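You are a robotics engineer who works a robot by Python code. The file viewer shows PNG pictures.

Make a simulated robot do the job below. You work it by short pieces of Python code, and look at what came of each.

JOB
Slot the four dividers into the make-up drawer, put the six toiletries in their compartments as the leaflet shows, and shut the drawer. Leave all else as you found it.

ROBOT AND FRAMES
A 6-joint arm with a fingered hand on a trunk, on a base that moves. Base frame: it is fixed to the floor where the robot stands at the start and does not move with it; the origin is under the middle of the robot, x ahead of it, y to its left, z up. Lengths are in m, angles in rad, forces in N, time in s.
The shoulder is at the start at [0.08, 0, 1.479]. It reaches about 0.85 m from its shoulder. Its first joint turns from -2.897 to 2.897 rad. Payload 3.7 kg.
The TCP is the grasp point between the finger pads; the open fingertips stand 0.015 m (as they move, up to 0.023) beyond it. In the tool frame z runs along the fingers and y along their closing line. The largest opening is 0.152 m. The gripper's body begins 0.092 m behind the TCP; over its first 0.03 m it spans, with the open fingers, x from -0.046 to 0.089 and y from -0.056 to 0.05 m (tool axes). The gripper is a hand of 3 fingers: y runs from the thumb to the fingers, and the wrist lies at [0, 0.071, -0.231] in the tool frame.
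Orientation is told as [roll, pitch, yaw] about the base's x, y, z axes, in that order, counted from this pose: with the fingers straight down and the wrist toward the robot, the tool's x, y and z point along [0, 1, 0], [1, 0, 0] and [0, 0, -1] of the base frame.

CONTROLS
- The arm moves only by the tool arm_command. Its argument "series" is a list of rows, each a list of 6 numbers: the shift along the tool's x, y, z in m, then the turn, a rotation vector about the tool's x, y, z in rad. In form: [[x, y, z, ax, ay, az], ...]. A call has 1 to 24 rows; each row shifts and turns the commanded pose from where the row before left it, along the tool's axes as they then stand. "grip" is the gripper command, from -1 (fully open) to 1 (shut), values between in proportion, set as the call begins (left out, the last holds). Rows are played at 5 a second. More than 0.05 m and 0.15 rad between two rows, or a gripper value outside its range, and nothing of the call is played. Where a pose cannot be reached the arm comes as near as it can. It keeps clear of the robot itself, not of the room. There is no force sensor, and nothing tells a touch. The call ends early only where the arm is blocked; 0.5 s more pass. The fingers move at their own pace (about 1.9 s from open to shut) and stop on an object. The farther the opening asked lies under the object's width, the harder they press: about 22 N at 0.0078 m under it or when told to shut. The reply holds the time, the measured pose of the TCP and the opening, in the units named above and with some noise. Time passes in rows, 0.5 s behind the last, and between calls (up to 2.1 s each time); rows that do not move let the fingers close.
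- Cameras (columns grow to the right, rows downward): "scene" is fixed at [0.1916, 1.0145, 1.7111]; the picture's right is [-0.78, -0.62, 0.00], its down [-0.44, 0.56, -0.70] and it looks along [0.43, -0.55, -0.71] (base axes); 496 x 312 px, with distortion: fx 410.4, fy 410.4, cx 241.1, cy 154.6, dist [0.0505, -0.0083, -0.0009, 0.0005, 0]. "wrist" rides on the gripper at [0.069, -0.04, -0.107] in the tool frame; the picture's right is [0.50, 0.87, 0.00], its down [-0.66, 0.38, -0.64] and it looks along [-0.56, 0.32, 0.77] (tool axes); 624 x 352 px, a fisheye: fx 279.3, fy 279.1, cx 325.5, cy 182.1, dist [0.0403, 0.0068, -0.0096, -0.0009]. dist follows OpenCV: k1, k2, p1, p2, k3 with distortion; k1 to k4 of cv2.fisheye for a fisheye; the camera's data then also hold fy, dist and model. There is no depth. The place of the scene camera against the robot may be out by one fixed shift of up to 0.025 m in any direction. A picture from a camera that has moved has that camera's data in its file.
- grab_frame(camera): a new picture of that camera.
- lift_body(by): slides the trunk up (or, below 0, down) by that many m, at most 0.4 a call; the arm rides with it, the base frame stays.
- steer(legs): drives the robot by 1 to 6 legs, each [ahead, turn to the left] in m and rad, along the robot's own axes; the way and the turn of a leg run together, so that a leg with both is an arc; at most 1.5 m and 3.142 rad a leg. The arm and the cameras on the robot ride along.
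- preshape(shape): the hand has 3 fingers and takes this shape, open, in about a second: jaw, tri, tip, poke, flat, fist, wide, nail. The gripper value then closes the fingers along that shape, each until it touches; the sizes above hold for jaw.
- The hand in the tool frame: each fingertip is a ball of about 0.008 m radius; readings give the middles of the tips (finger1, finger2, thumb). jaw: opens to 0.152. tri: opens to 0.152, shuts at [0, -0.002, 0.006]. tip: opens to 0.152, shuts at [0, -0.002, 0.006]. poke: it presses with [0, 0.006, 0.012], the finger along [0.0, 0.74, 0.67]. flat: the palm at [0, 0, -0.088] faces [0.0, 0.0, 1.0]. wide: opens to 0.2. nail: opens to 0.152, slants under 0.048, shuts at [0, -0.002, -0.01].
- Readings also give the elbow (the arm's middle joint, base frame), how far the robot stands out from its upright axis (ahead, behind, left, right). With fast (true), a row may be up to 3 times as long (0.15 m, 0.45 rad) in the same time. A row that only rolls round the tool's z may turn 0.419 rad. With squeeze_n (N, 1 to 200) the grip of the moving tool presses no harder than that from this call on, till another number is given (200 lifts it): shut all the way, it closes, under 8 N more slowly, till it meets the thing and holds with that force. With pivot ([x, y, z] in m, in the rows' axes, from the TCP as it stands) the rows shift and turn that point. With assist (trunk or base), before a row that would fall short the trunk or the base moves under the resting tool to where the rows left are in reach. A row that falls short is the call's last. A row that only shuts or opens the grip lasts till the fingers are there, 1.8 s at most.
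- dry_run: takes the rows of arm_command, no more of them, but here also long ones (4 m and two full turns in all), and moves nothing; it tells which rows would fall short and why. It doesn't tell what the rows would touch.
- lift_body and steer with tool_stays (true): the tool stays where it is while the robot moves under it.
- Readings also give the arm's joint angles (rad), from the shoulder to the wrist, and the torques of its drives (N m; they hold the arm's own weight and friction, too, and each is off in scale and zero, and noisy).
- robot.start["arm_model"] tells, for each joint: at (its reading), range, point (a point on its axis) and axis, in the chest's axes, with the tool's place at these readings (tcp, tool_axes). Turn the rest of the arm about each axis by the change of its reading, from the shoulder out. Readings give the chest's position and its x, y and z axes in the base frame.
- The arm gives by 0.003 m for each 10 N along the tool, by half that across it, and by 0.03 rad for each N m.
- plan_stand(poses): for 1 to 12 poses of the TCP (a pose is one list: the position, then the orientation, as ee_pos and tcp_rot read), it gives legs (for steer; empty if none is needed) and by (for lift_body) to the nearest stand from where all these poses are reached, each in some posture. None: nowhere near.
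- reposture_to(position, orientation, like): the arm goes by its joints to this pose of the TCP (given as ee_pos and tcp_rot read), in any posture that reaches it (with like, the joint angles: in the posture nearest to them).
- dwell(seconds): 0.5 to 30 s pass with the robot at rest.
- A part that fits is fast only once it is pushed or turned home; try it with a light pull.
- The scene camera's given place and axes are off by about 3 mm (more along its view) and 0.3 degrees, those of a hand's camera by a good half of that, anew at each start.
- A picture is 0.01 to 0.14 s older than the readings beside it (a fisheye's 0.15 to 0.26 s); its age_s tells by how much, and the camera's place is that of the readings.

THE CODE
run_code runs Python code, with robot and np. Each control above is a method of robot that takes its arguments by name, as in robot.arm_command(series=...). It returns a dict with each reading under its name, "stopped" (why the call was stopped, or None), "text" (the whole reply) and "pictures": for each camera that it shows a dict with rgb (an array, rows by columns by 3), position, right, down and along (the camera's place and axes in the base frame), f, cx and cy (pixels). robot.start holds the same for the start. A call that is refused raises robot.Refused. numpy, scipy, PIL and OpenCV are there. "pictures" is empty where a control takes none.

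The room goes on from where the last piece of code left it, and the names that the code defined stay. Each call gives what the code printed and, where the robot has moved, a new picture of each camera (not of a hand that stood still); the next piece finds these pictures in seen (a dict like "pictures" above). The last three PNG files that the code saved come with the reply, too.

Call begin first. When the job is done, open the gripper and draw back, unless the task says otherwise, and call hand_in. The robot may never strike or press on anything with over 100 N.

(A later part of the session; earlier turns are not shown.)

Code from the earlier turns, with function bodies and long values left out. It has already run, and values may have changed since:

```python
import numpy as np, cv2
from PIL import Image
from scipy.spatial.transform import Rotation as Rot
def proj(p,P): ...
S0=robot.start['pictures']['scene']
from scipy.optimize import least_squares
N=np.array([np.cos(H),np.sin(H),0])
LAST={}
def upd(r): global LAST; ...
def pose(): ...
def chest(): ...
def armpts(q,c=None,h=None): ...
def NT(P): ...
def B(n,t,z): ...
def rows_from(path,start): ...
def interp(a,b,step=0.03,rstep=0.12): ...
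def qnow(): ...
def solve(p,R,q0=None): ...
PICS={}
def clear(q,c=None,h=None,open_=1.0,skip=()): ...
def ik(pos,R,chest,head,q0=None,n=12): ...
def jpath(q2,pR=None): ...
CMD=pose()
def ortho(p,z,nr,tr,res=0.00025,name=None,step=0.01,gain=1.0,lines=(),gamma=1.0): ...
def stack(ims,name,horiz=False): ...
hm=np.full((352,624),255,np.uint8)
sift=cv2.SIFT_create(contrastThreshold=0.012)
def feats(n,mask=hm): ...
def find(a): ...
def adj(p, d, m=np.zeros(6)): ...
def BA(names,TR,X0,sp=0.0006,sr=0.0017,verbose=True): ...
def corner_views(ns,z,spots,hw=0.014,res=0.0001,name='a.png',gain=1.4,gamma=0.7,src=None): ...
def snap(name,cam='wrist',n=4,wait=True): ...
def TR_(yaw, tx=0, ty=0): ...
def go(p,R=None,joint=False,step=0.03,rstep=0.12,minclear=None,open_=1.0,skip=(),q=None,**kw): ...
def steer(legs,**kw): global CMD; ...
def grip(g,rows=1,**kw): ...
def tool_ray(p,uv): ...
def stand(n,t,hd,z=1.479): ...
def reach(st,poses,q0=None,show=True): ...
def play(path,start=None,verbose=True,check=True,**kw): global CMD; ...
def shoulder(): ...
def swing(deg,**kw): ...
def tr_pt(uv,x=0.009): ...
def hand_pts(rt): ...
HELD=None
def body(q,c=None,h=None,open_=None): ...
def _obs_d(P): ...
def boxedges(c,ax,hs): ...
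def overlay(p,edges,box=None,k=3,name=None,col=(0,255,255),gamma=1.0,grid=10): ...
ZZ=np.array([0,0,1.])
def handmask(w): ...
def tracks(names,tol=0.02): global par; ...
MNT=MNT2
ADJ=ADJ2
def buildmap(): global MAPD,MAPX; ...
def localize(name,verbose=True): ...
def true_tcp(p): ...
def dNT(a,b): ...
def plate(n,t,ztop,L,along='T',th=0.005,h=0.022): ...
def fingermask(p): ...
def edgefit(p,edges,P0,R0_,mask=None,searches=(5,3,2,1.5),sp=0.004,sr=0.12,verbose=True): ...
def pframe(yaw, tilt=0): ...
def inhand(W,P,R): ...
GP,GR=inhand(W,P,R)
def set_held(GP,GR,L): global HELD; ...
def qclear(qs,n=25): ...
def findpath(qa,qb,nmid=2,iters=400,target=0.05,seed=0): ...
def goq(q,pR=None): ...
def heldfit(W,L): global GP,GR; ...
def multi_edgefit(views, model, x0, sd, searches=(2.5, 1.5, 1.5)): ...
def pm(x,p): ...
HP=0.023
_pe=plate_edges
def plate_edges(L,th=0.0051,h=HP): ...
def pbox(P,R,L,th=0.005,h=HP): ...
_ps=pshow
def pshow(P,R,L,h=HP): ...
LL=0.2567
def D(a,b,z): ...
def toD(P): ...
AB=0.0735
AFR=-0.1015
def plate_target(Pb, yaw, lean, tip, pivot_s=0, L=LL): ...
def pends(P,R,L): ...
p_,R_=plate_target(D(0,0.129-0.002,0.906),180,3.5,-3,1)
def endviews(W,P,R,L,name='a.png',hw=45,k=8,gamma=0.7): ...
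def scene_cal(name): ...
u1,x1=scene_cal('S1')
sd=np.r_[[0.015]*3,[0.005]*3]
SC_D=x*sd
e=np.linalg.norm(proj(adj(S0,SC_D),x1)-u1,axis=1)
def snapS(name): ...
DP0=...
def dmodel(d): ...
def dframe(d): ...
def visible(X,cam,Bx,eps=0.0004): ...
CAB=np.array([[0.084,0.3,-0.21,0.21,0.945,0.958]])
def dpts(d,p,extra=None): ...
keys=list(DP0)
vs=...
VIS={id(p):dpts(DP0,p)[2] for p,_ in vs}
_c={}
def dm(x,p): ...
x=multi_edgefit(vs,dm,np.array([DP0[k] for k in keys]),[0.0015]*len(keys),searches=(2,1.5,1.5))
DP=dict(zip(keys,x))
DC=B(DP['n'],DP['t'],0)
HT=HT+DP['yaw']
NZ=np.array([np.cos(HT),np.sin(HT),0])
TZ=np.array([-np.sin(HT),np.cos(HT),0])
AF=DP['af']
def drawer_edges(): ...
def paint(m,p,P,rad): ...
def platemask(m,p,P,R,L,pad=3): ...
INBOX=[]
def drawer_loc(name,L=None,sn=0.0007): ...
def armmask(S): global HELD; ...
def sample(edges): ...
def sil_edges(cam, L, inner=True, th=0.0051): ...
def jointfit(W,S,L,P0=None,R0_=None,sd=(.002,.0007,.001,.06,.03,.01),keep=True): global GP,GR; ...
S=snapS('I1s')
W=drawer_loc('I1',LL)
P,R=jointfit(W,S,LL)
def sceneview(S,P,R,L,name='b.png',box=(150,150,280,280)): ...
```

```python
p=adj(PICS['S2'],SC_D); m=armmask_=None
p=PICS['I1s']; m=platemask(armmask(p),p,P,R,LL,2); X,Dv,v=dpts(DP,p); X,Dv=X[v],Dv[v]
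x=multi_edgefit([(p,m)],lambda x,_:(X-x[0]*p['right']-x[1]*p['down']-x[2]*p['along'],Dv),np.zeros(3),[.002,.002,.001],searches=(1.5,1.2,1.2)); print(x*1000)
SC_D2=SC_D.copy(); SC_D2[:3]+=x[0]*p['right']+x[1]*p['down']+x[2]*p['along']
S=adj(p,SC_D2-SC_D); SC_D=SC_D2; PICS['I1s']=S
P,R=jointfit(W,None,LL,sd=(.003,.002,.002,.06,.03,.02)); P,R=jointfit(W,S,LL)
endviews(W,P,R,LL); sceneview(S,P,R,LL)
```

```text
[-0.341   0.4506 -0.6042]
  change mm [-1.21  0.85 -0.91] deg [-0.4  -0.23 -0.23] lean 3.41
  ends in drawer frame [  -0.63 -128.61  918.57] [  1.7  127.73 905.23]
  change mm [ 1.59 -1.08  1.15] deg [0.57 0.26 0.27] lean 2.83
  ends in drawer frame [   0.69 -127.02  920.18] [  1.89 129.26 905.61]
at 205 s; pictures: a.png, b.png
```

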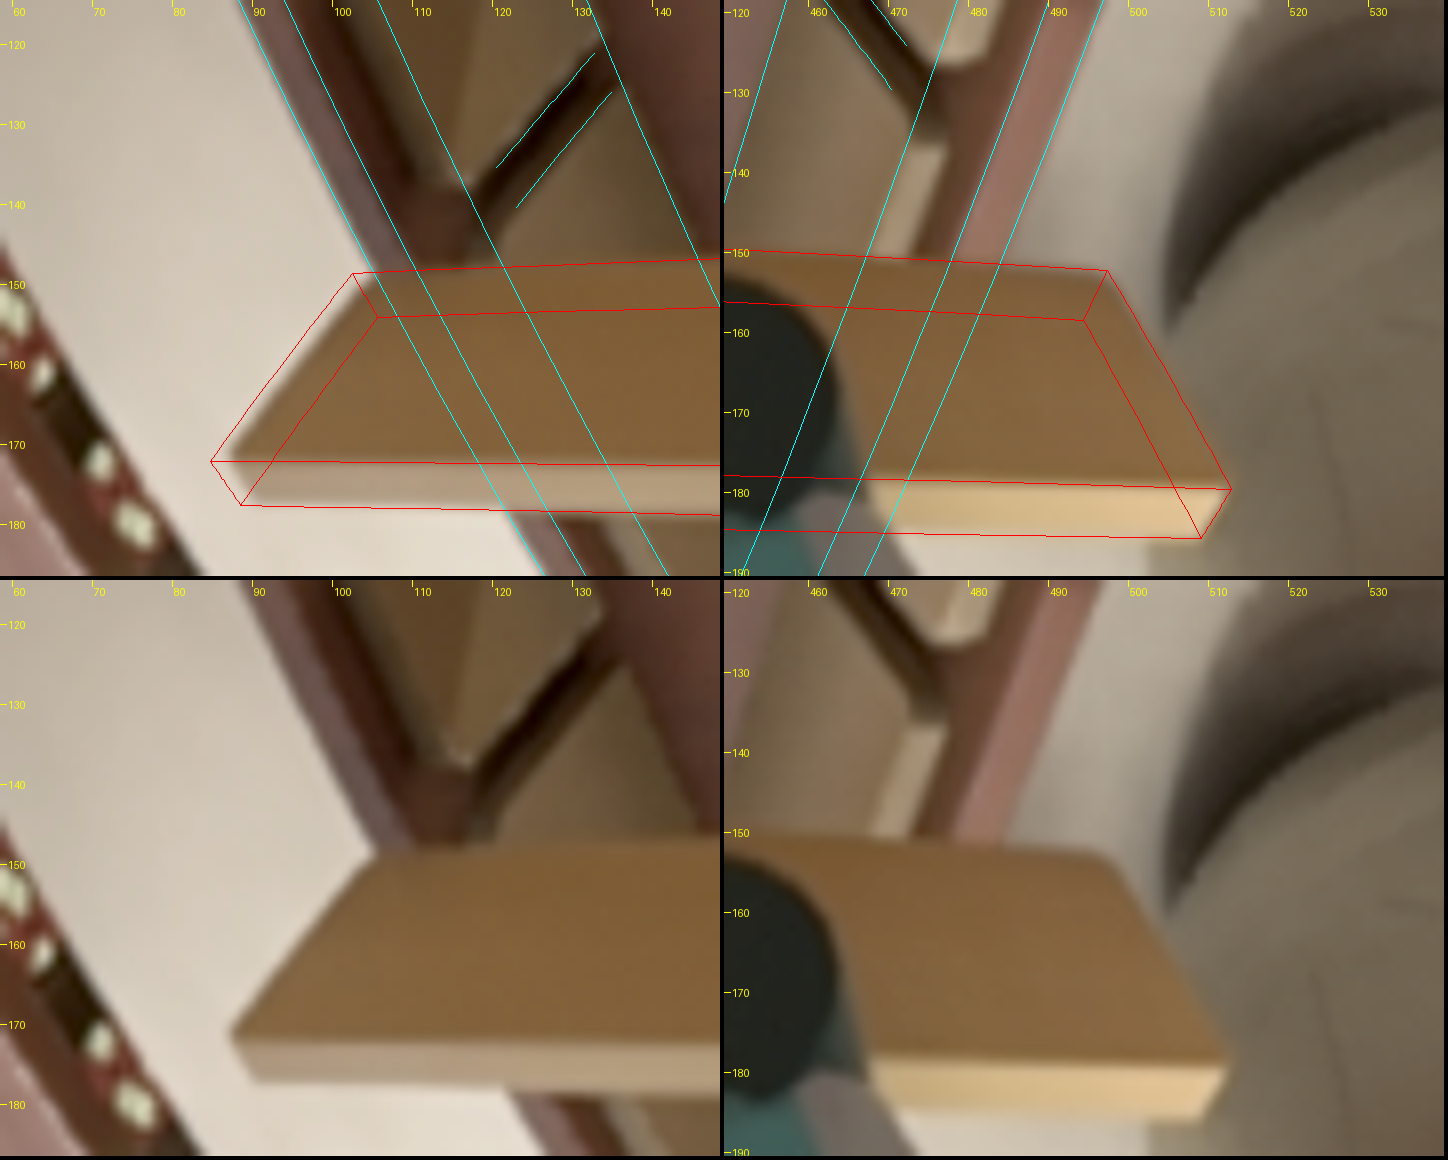

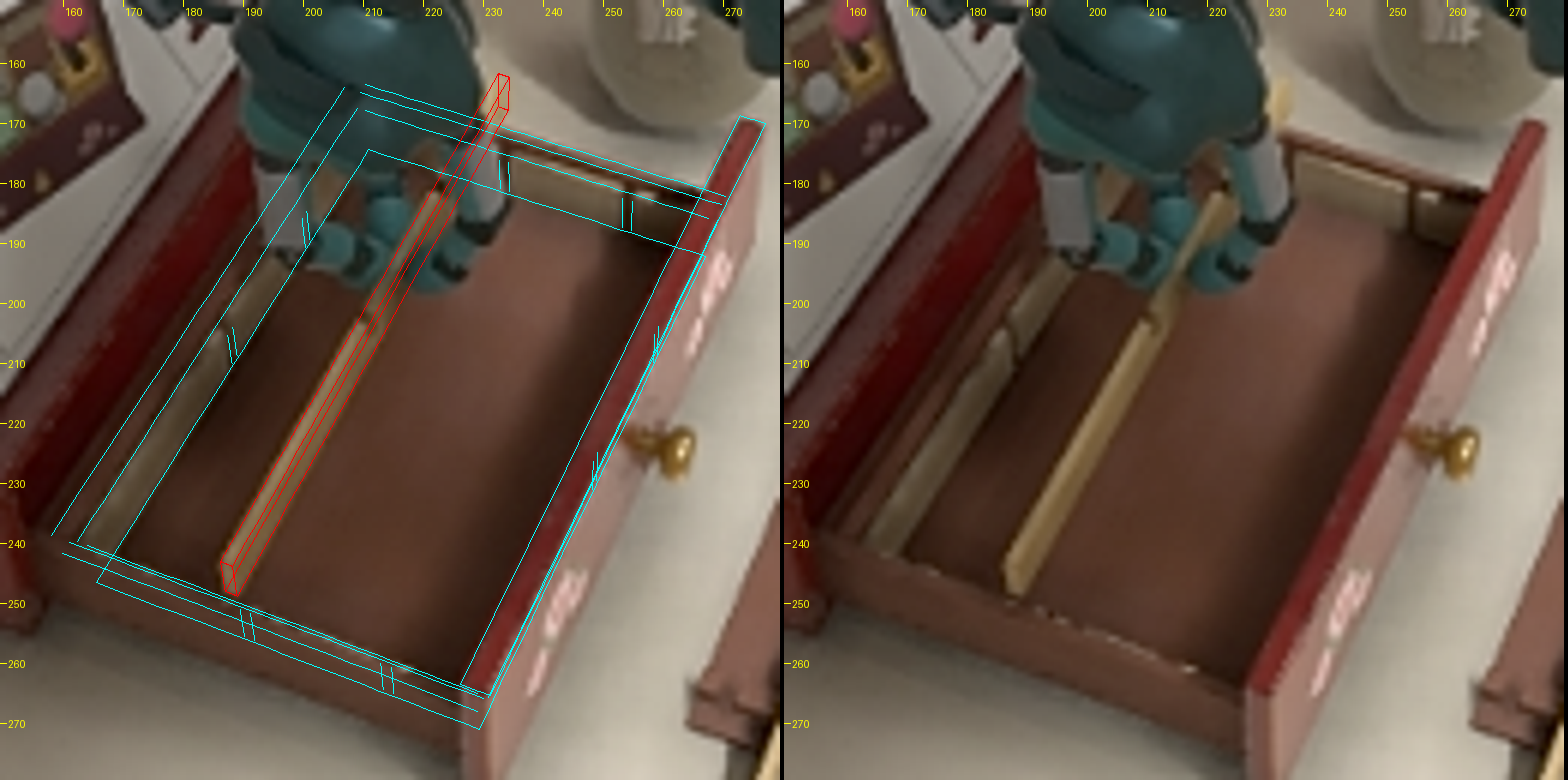

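```python
P,R=jointfit(W,None,LL,sd=(.003,.002,.002,.06,.03,.02))
def ends(P,R,L): return np.array([P+R@[s*L/2,0,-HP] for s in(-1,1)])
def shift_ends(cur,new,roll=0,**kw):
    # rigid move of the hand that takes the two bottom ends from cur to new (world); roll (deg) about the line
    u=cur[1]-cur[0];v=new[1]-new[0];u/=np.linalg.norm(u);v/=np.linalg.norm(v)
    Rr=Rot.from_rotvec(v*np.radians(roll)).as_matrix()@Rot.from_rotvec(np.cross(u,v)).as_matrix()
    p,Rt=CMD; return go(new.mean(0)+Rr@(p-cur.mean(0)),Rr@Rt,**kw)
def dvec(a,b,z): return (a*NZ+b*TZ+z*ZZ)/1000
cur=ends(P,R,LL)
new=cur+np.array([dvec(0,-0.8,0),dvec(-1.8,-0.8,0)]); shift_ends(cur,new,step=0.003); cur=new
new=cur+dvec(0,0,-11); shift_ends(cur,new,step=0.003)
def check(name,L,scene=False,**kw):
    snap(name); W=drawer_loc(name,L,**kw); S=snapS(name+'s')
    P,R=jointfit(W,S if scene else None,L,sd=(.002,.0007,.001,.06,.03,.01)); endviews(W,P,R,L); print('  tips',LAST['fingertips'],LAST['gripper_width']); return W,S,P,R
W,S,P,R=check('I2',LL)
```

```text
change mm [-1.53  1.07 -1.16] deg [-0.57 -0.25 -0.25] lean 3.41
  ends in drawer frame [  -0.59 -128.57  918.62] [  1.68 127.77 905.2 ]
t 205.8 NT [773.2 349.4 934.9] w 0.0045 q [-1.    0.74  0.    0.65  0.65 -1.47  1.47] errNT [ 1.2  1.3 -0.9] [0.   0.01 0.05]
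t 206.9 NT [773.7 349.4 924.1] w 0.0045 q [-1.01  0.77  0.    0.54  0.65 -1.4   1.42] errNT [ 1.7  1.3 -0.7] [ 0.02 -0.07  0.17]
drawer_loc shift [ 0.25 -0.06  0.6 ] [ 0.03 -0.07  0.04]  tcp-cmd [ 1.22  1.57 -0.12] [-0.06 -0.08  0.17]
  change mm [-0.53  0.13 -0.12] deg [-0.2  -0.19 -0.21] lean 3.59
  ends in drawer frame [  -0.4  -130.31  907.2 ] [  0.41 126.07 894.46]
  tips [[0.0062, 0.0036, 0.004], [-0.0118, 0.0062, 0.0058], [-0.0005, -0.0067, 0.0051]] 0.0045
at 207 s; pictures: scene, wrist, a.png
```

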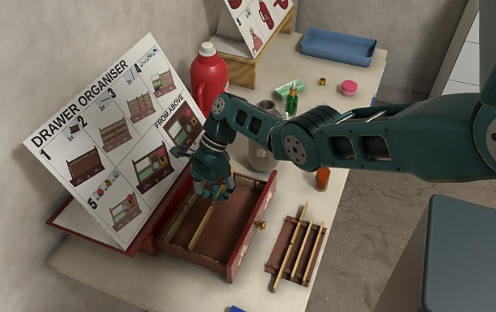

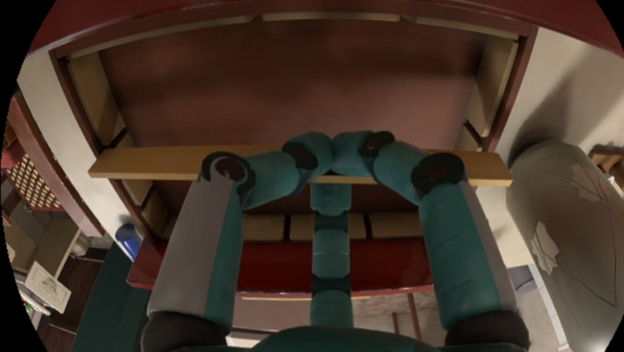

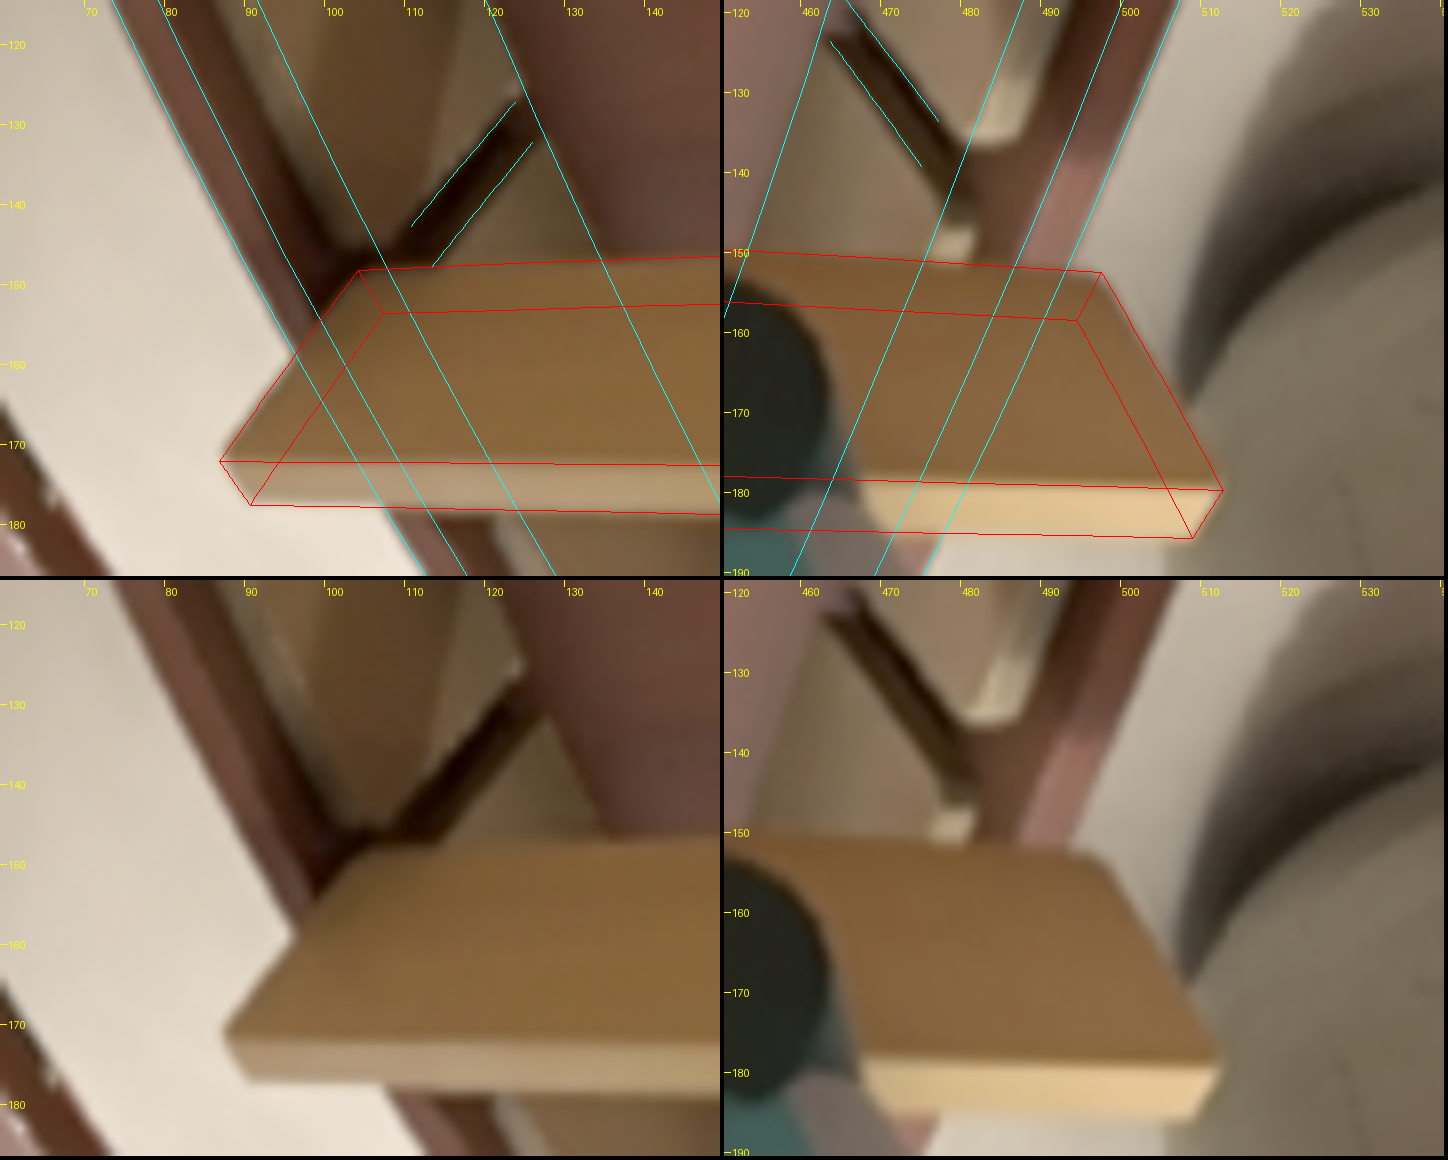

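```python
c,h=chest()
for dz in (0,-0.01,-0.02,-0.03):
    for tz in (0,-0.04):
        s=ik(CMD[0]+[0,0,dz],CMD[1],c+[0,0,tz],h,q0=qnow(),n=1); print(dz,tz,np.round(s,2))
print(robot.dry_run(series=rows_from(interp(CMD,(CMD[0]+[0,0,-0.03],CMD[1]),0.005),CMD))['text'])
print(clear(qnow(),skip=('drawer',)))
```

```text
0 0 [[-1.    0.77  0.    0.54  0.65 -1.41  1.42]]
0 -0.04 [[-1.    0.7   0.    0.84  0.64 -1.59  1.56]]
-0.01 0 [[-1.    0.83  0.    0.39  0.66 -1.32  1.36]]
-0.01 -0.04 [[-1.    0.71  0.    0.79  0.64 -1.55  1.53]]
-0.02 0 []
-0.02 -0.04 [[-1.    0.72  0.    0.72  0.64 -1.51  1.5 ]]
-0.03 0 []
-0.03 -0.04 [[-1.    0.74  0.    0.64  0.64 -1.46  1.47]]
would fall short: row 4, 6 (row 4: the arm is stretched; short by 0.006 m and 0.0 rad; the last pose is in reach with the trunk moved by -0.15 m; with assist the robot looks for a place from which the rows are in reach)
fingertips at the last pose, as now bent (base frame): [[0.651, 0.544, 0.891], [0.634, 0.546, 0.89], [0.648, 0.555, 0.89]]
('leaf', 0.02)
at 207 s; pictures: scene, wrist
```

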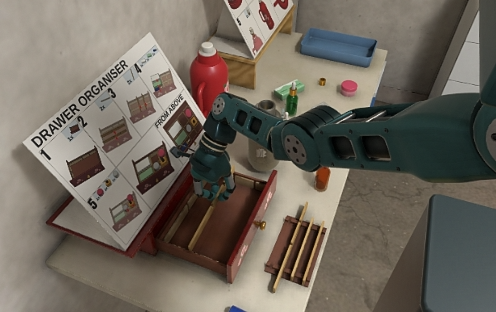

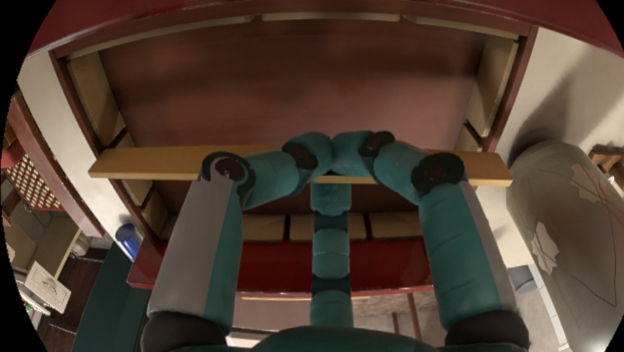

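```python
def lift(by,stay=False):
    global CMD
    z0=LAST['trunk travel left (down, up)'][1]
    r=upd(robot.lift_body(by=float(by),tool_stays=True) if stay else robot.lift_body(by=float(by)))
    upd(robot.dwell(seconds=0.5)); dz=z0-LAST['trunk travel left (down, up)'][1]
    if r['stopped']: print('STOPPED',r['stopped'])
    if not stay: CMD=(CMD[0]+[0,0,dz],CMD[1])
    print('trunk',LAST['trunk travel left (down, up)'],'err',*dNT(pose(),CMD),np.round(qnow(),2))
go(CMD[0]+[0,0,0.06],step=0.01)
lift(-0.055)
W,S,P,R=check('I3',LL)
```

```text
t 209.2 NT [772.4 348.7 984.2] w 0.0045 q [-1.    0.69  0.    0.94  0.64 -1.66  1.61] errNT [ 0.5  0.6 -0.6] [-0.03 -0.04  0.17]
trunk [-0.784, 0.056] err [ 0.44  1.56 -0.07] [-0.03 -0.04  0.06] [-1.    0.69  0.    0.95  0.64 -1.66  1.61]
drawer_loc shift [-0.79  0.31 -0.58] [ 0.05 -0.02 -0.02]  tcp-cmd [0.82 1.56 0.13] [-0.02 -0.06  0.14]
  change mm [-0.12 -0.08  0.03] deg [-0.05  0.15 -0.  ] lean 3.62
  ends in drawer frame [  -0.78 -130.45  912.69] [  0.19 125.9  899.47]
  tips [[0.0062, 0.0036, 0.004], [-0.0118, 0.0062, 0.0058], [-0.0005, -0.0067, 0.0051]] 0.0045
at 211 s; pictures: scene, wrist, a.png
```

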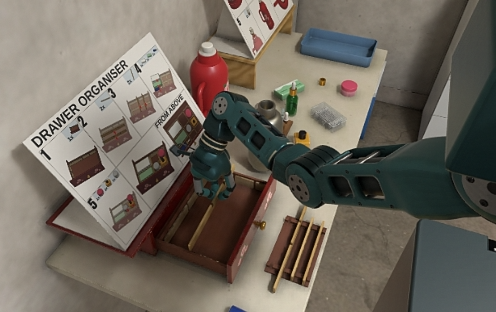

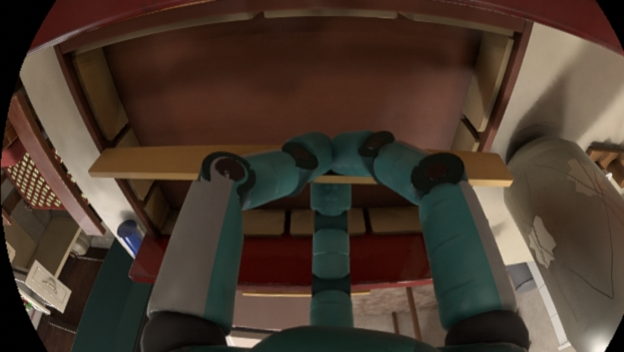

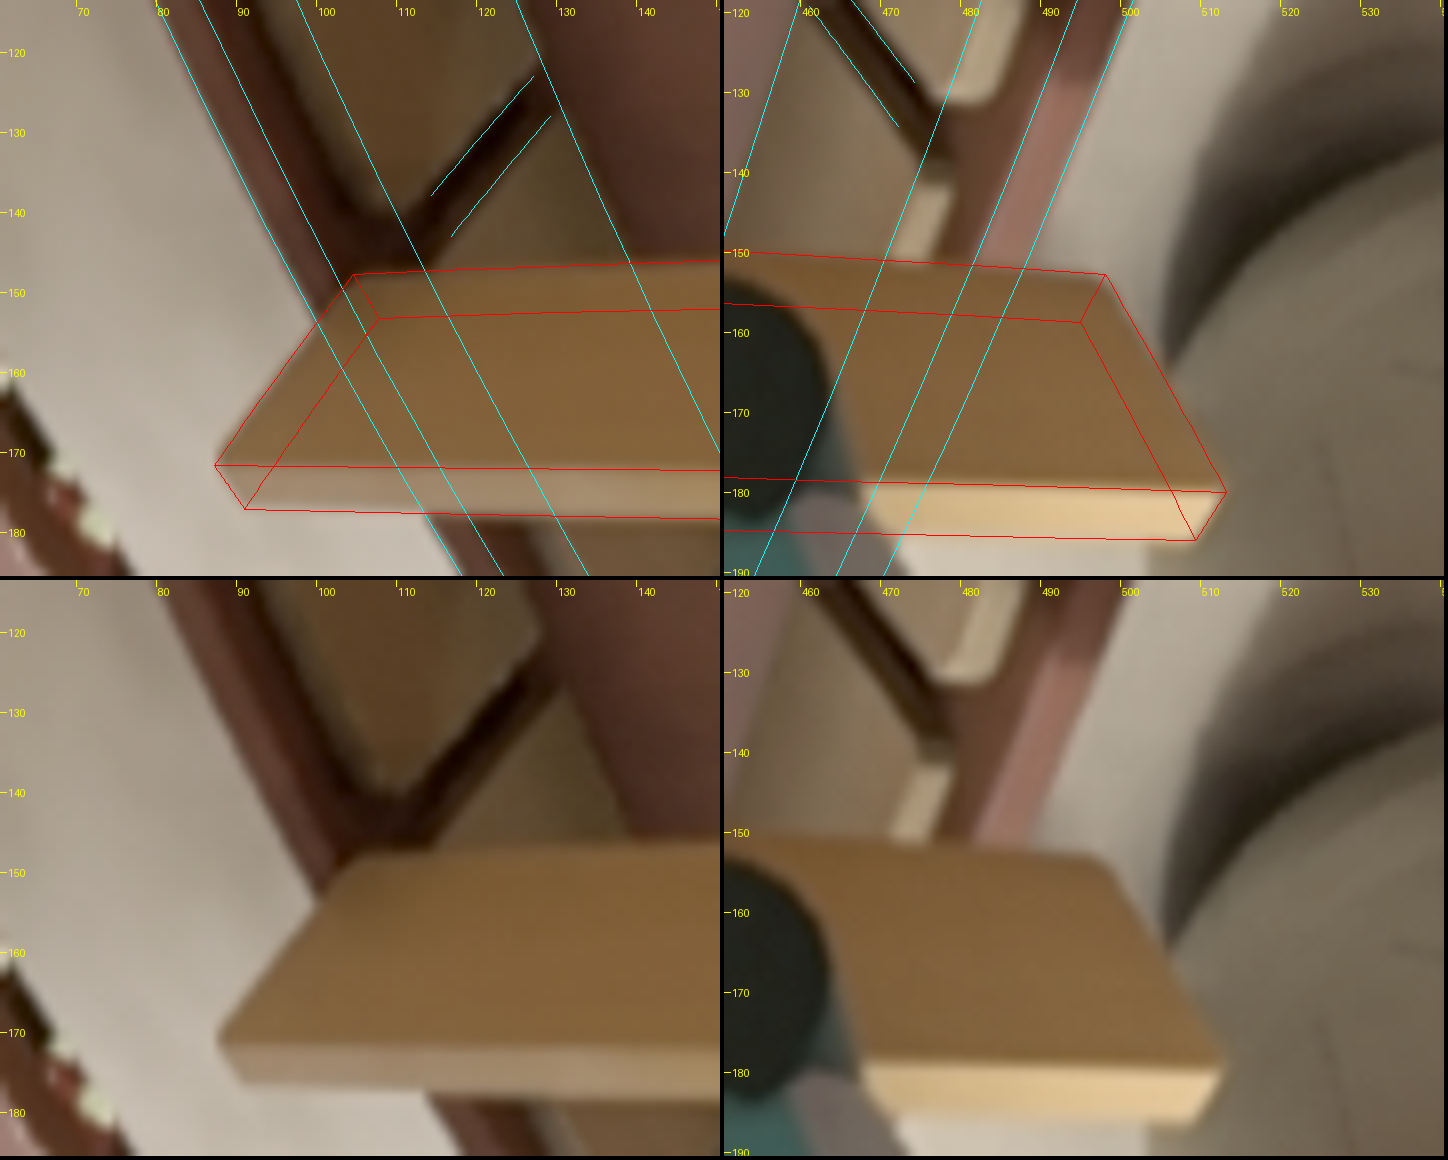

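```python
cur=ends(P,R,LL)
new=cur+np.array([dvec(0.2,0.5,-5),dvec(-0.3,0.5,-5)]); shift_ends(cur,new,step=0.0025); cur=new
new=cur+dvec(0,1.7,-5.5); shift_ends(cur,new,step=0.002); cur=new
W,S,P,R=check('I4',LL)
```

```text
t 212.3 NT [772.1 348.2 924.5] w 0.0045 q [-1.    0.69  0.    0.93  0.64 -1.65  1.6 ] errNT [ 0.1 -0.4 -0.3] [-0.03 -0.04 -0.05]
t 213.4 NT [772.3 351.1 919.9] w 0.0046 q [-1.01  0.69  0.    0.91  0.64 -1.63  1.59] errNT [0.3 0.8 0.6] [-0.04 -0.18 -0.05]
drawer_loc shift [-0.74 -0.05 -1.22] [ 0.04 -0.1   0.07]  tcp-cmd [0.51 0.25 0.62] [-0.06 -0.11  0.05]
  change mm [ 0.08 -0.12  0.17] deg [-0.05 -1.29 -0.05] lean 3.72
  ends in drawer frame [  -0.85 -129.23  900.61] [ -0.1  127.35 892.93]
  tips [[0.0062, 0.0036, 0.004], [-0.0118, 0.0062, 0.0058], [0.0006, -0.0057, 0.0051]] 0.0041
at 214 s; pictures: scene, wrist, a.png
```

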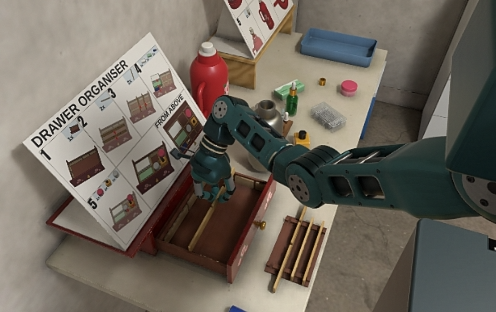

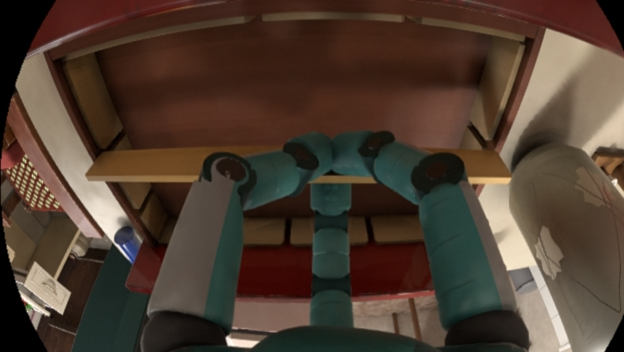

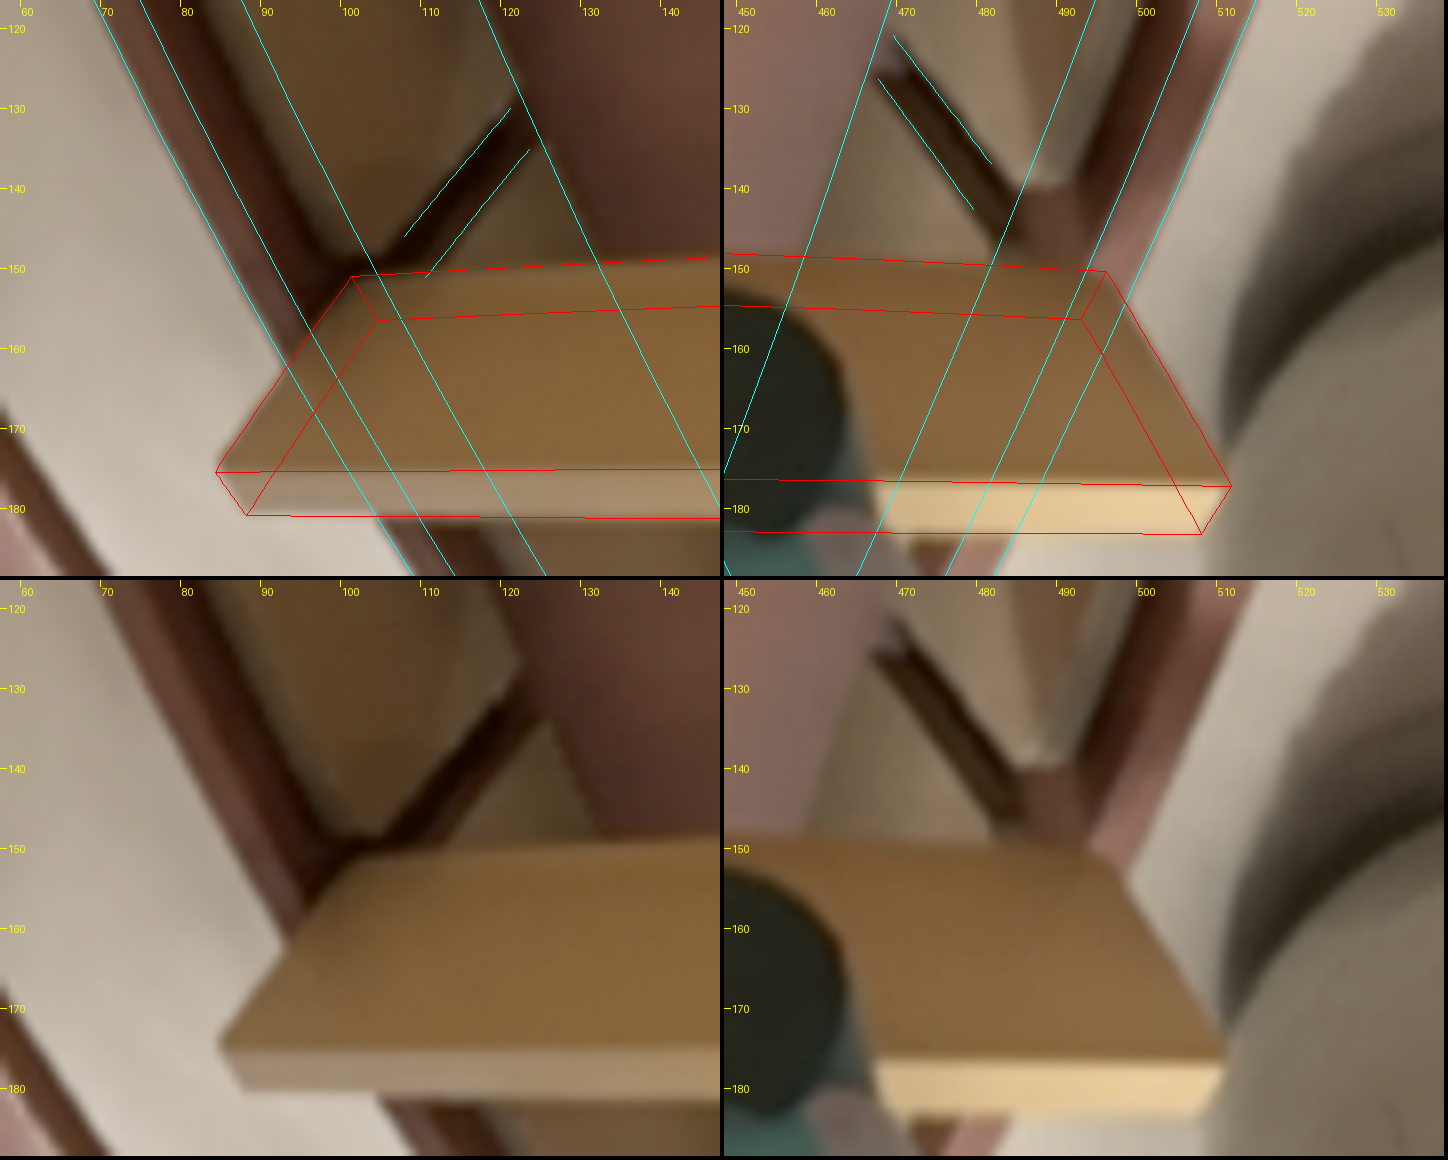

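```python
cur=ends(P,R,LL)
new=cur+np.array([dvec(0.5,1.0,0),dvec(0,1.0,0)]); shift_ends(cur,new,step=0.002); cur=new
new=cur+np.array([dvec(0,0,-8),dvec(0,0,-1)]); shift_ends(cur,new,step=0.0015); cur=new
W,S,P,R=check('I5',LL); print(LAST['joint torques'])
```

```text
t 214.2 NT [773.2 349.2 920.2] w 0.0046 q [-1.01  0.69  0.    0.91  0.64 -1.63  1.59] errNT [ 0.9 -2.1  0.9] [-0.04 -0.18 -0.16]
t 215.3 NT [771.2 351.1 915.3] w 0.005 q [-1.    0.71  0.    0.84  0.66 -1.61  1.57] errNT [-1.1  0.4  1.2] [-0.3   0.14 -0.14]
drawer_loc shift [-1.46  0.35 -1.07] [ 0.05 -0.05  0.01]  tcp-cmd [-0.06 -0.62  0.07] [-0.2   0.14 -0.11]
  change mm [-0.33 -0.06  0.2 ] deg [ 0.12 -0.66 -0.16] lean 3.35
  ends in drawer frame [  -1.5  -129.31  891.32] [ -0.01 127.38 893.04]
  tips [[0.0062, 0.0036, 0.004], [-0.0118, 0.0062, 0.0058], [0.0006, -0.0057, 0.0051]] 0.005
[-1.1, 13.44, 0.61, 4.03, 0.95, -0.38, 0.11]
at 216 s; pictures: scene, wrist, a.png
```

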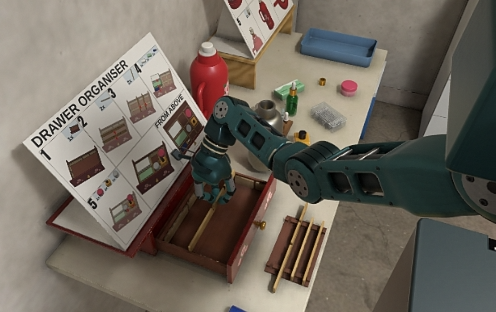

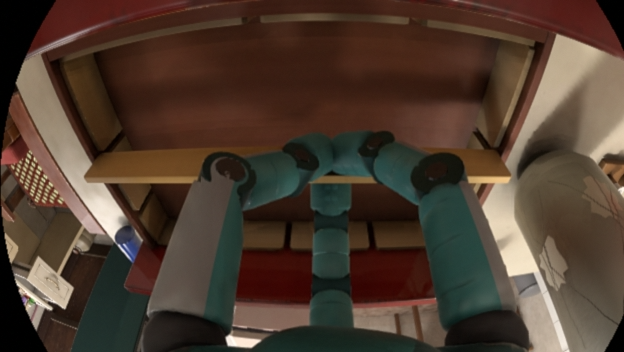

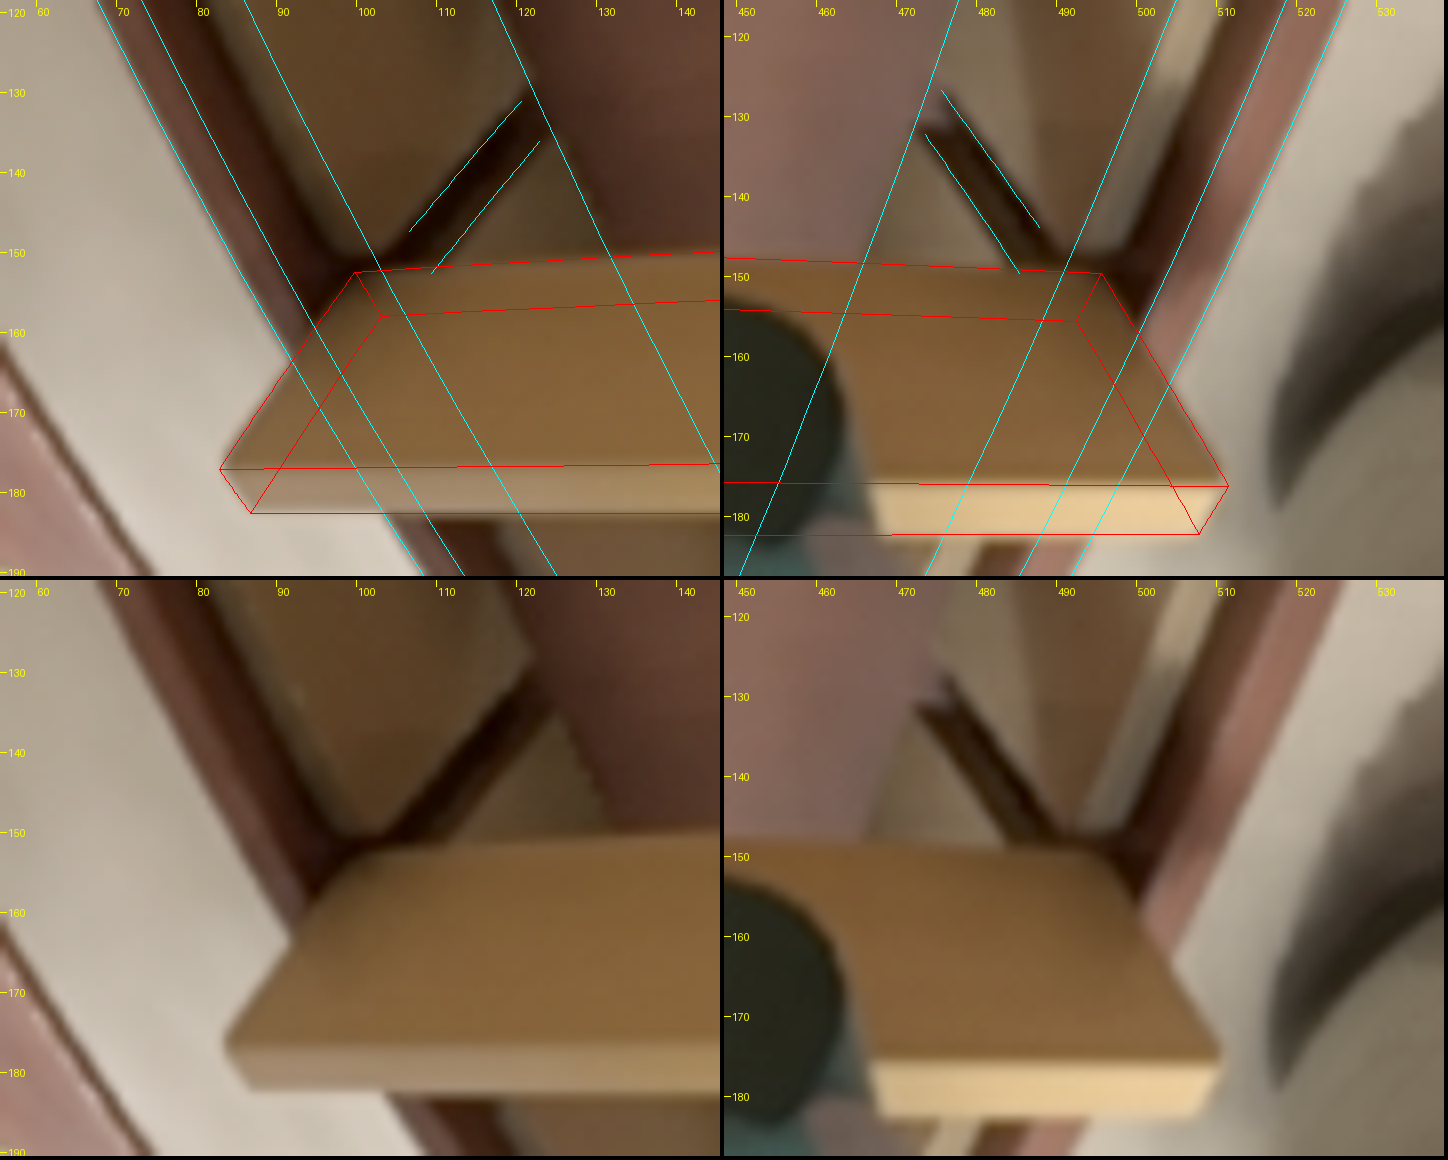

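```python
cur=ends(P,R,LL)
new=cur+np.array([dvec(0.7,0.3,-3),dvec(-0.5,0.3,-5)]); shift_ends(cur,new,step=0.001); cur=new
W,S,P,R=check('I6',LL); print(LAST['joint torques'])
```

```text
t 216.7 NT [773.8 349.5 912.6] w 0.005 q [-1.    0.72  0.    0.82  0.66 -1.6   1.56] errNT [ 1.3 -1.6  2.3] [ 0.18  0.19 -0.01]
drawer_loc shift [-0.66  1.36  0.16] [ 0.07 -0.06  0.06]  tcp-cmd [ 0.37 -1.25  0.73] [ 0.16  0.22 -0.  ]
  change mm [-0.04 -0.09  0.2 ] deg [ 0.2  -1.18 -0.31] lean 3.07
  ends in drawer frame [  -0.61 -129.21  886.4 ] [  0.27 127.41 893.03]
  tips [[0.0062, 0.0036, 0.004], [-0.0118, 0.0062, 0.0058], [0.0006, -0.0057, 0.0051]] 0.005
[-1.87, 13.3, 0.89, 3.86, 1.31, -0.46, 0.16]
at 217 s; pictures: scene, wrist, a.png
```

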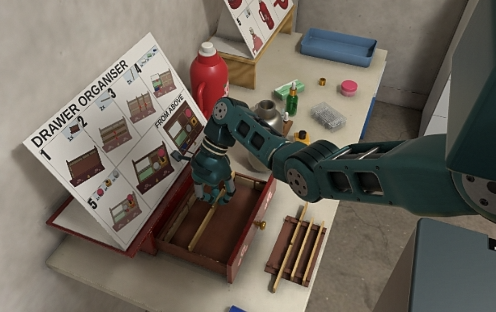

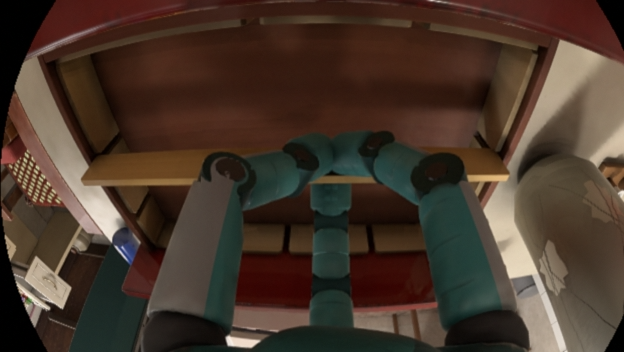

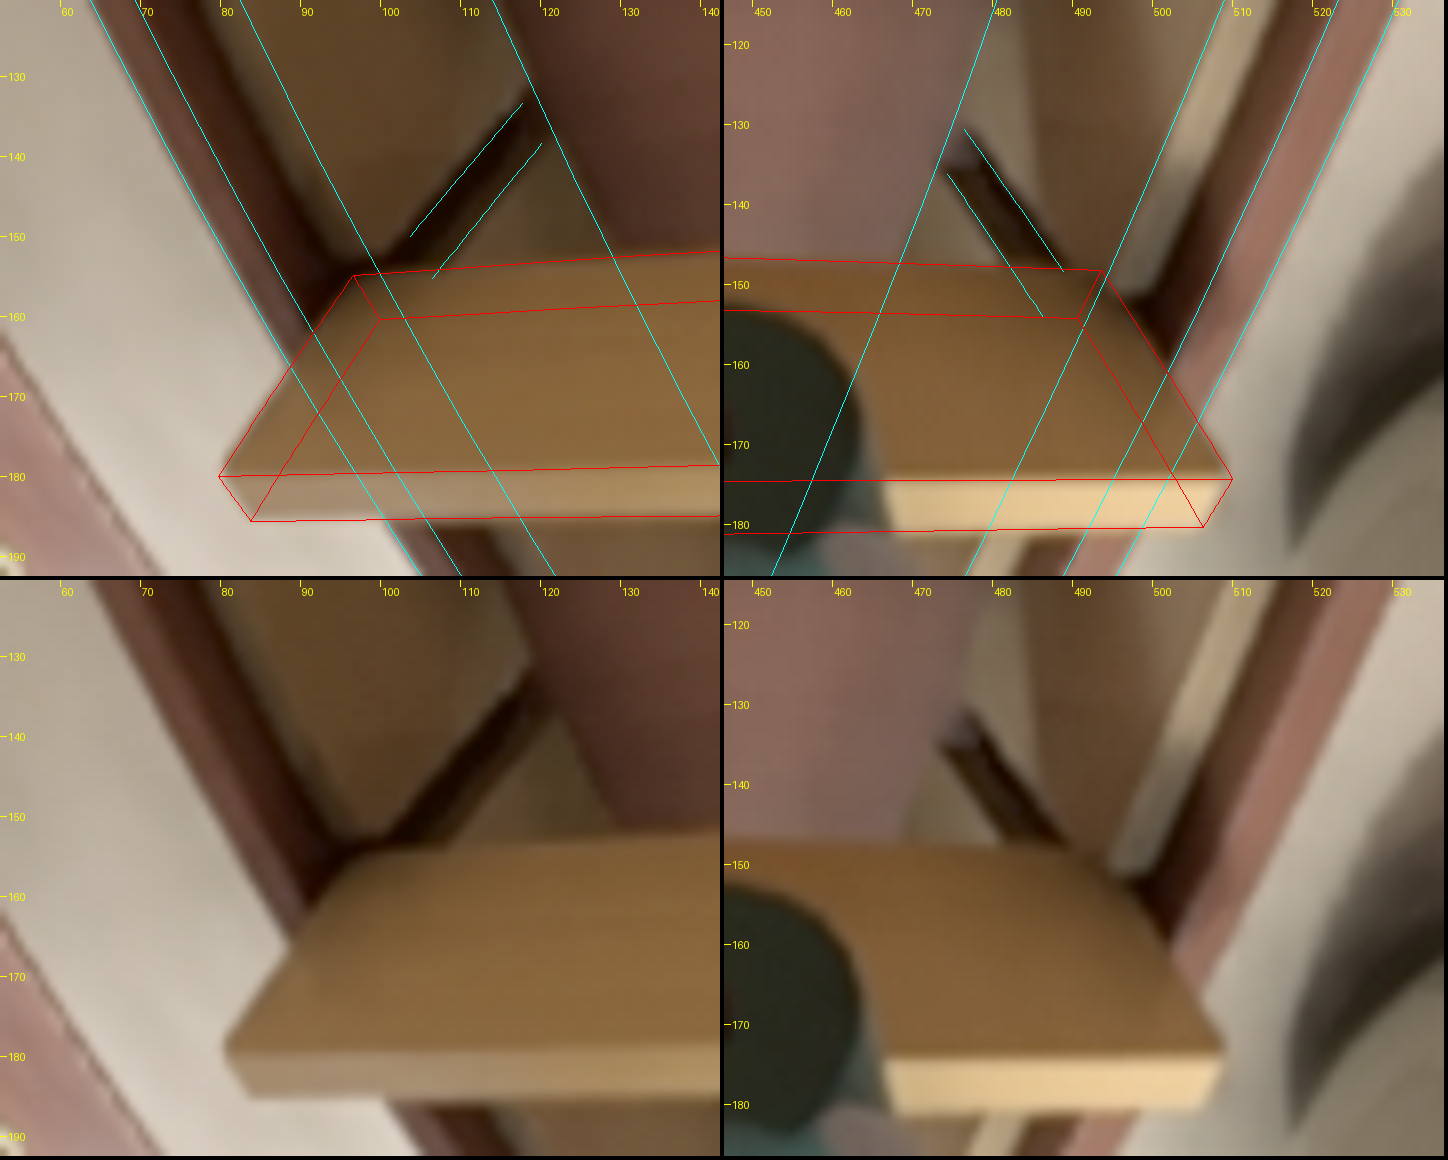

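```python
cur=ends(P,R,LL)
new=cur+dvec(0,-3.0,0); shift_ends(cur,new,step=0.0015); cur=new
new=cur+np.array([dvec(0,0,-1),dvec(0,0,-5)]); shift_ends(cur,new,step=0.001); cur=new
W,S,P,R=check('I7',LL); print(LAST['joint torques'])
```

```text
t 218.0 NT [772.3 348.4 910.4] w 0.005 q [-1.    0.71  0.    0.82  0.65 -1.6   1.55] errNT [-0.2  0.3  0.1] [-0.14  0.1  -0.01]
t 219.1 NT [772.2 349.8 908.8] w 0.005 q [-1.    0.71  0.    0.83  0.65 -1.59  1.55] errNT [-0.2  1.3  1.2] [ 0.16 -0.02  0.01]
drawer_loc shift [-1.99 -0.11 -0.05] [ 0.02  0.02 -0.  ]  tcp-cmd [0.03 1.29 0.15] [ 0.26 -0.14 -0.01]
  change mm [ 1.16 -0.27  0.34] deg [-1.45 -0.01  0.08] lean 4.87
  ends in drawer frame [  -0.02 -128.51  884.95] [  0.48 128.17 888.14]
  tips [[0.0062, 0.0036, 0.004], [-0.0118, 0.0062, 0.0058], [0.0002, -0.0074, 0.0045]] 0.005
[0.37, 14.34, 0.76, 4.87, 0.36, -0.05, 0.02]
at 220 s; pictures: scene, wrist, a.png
```

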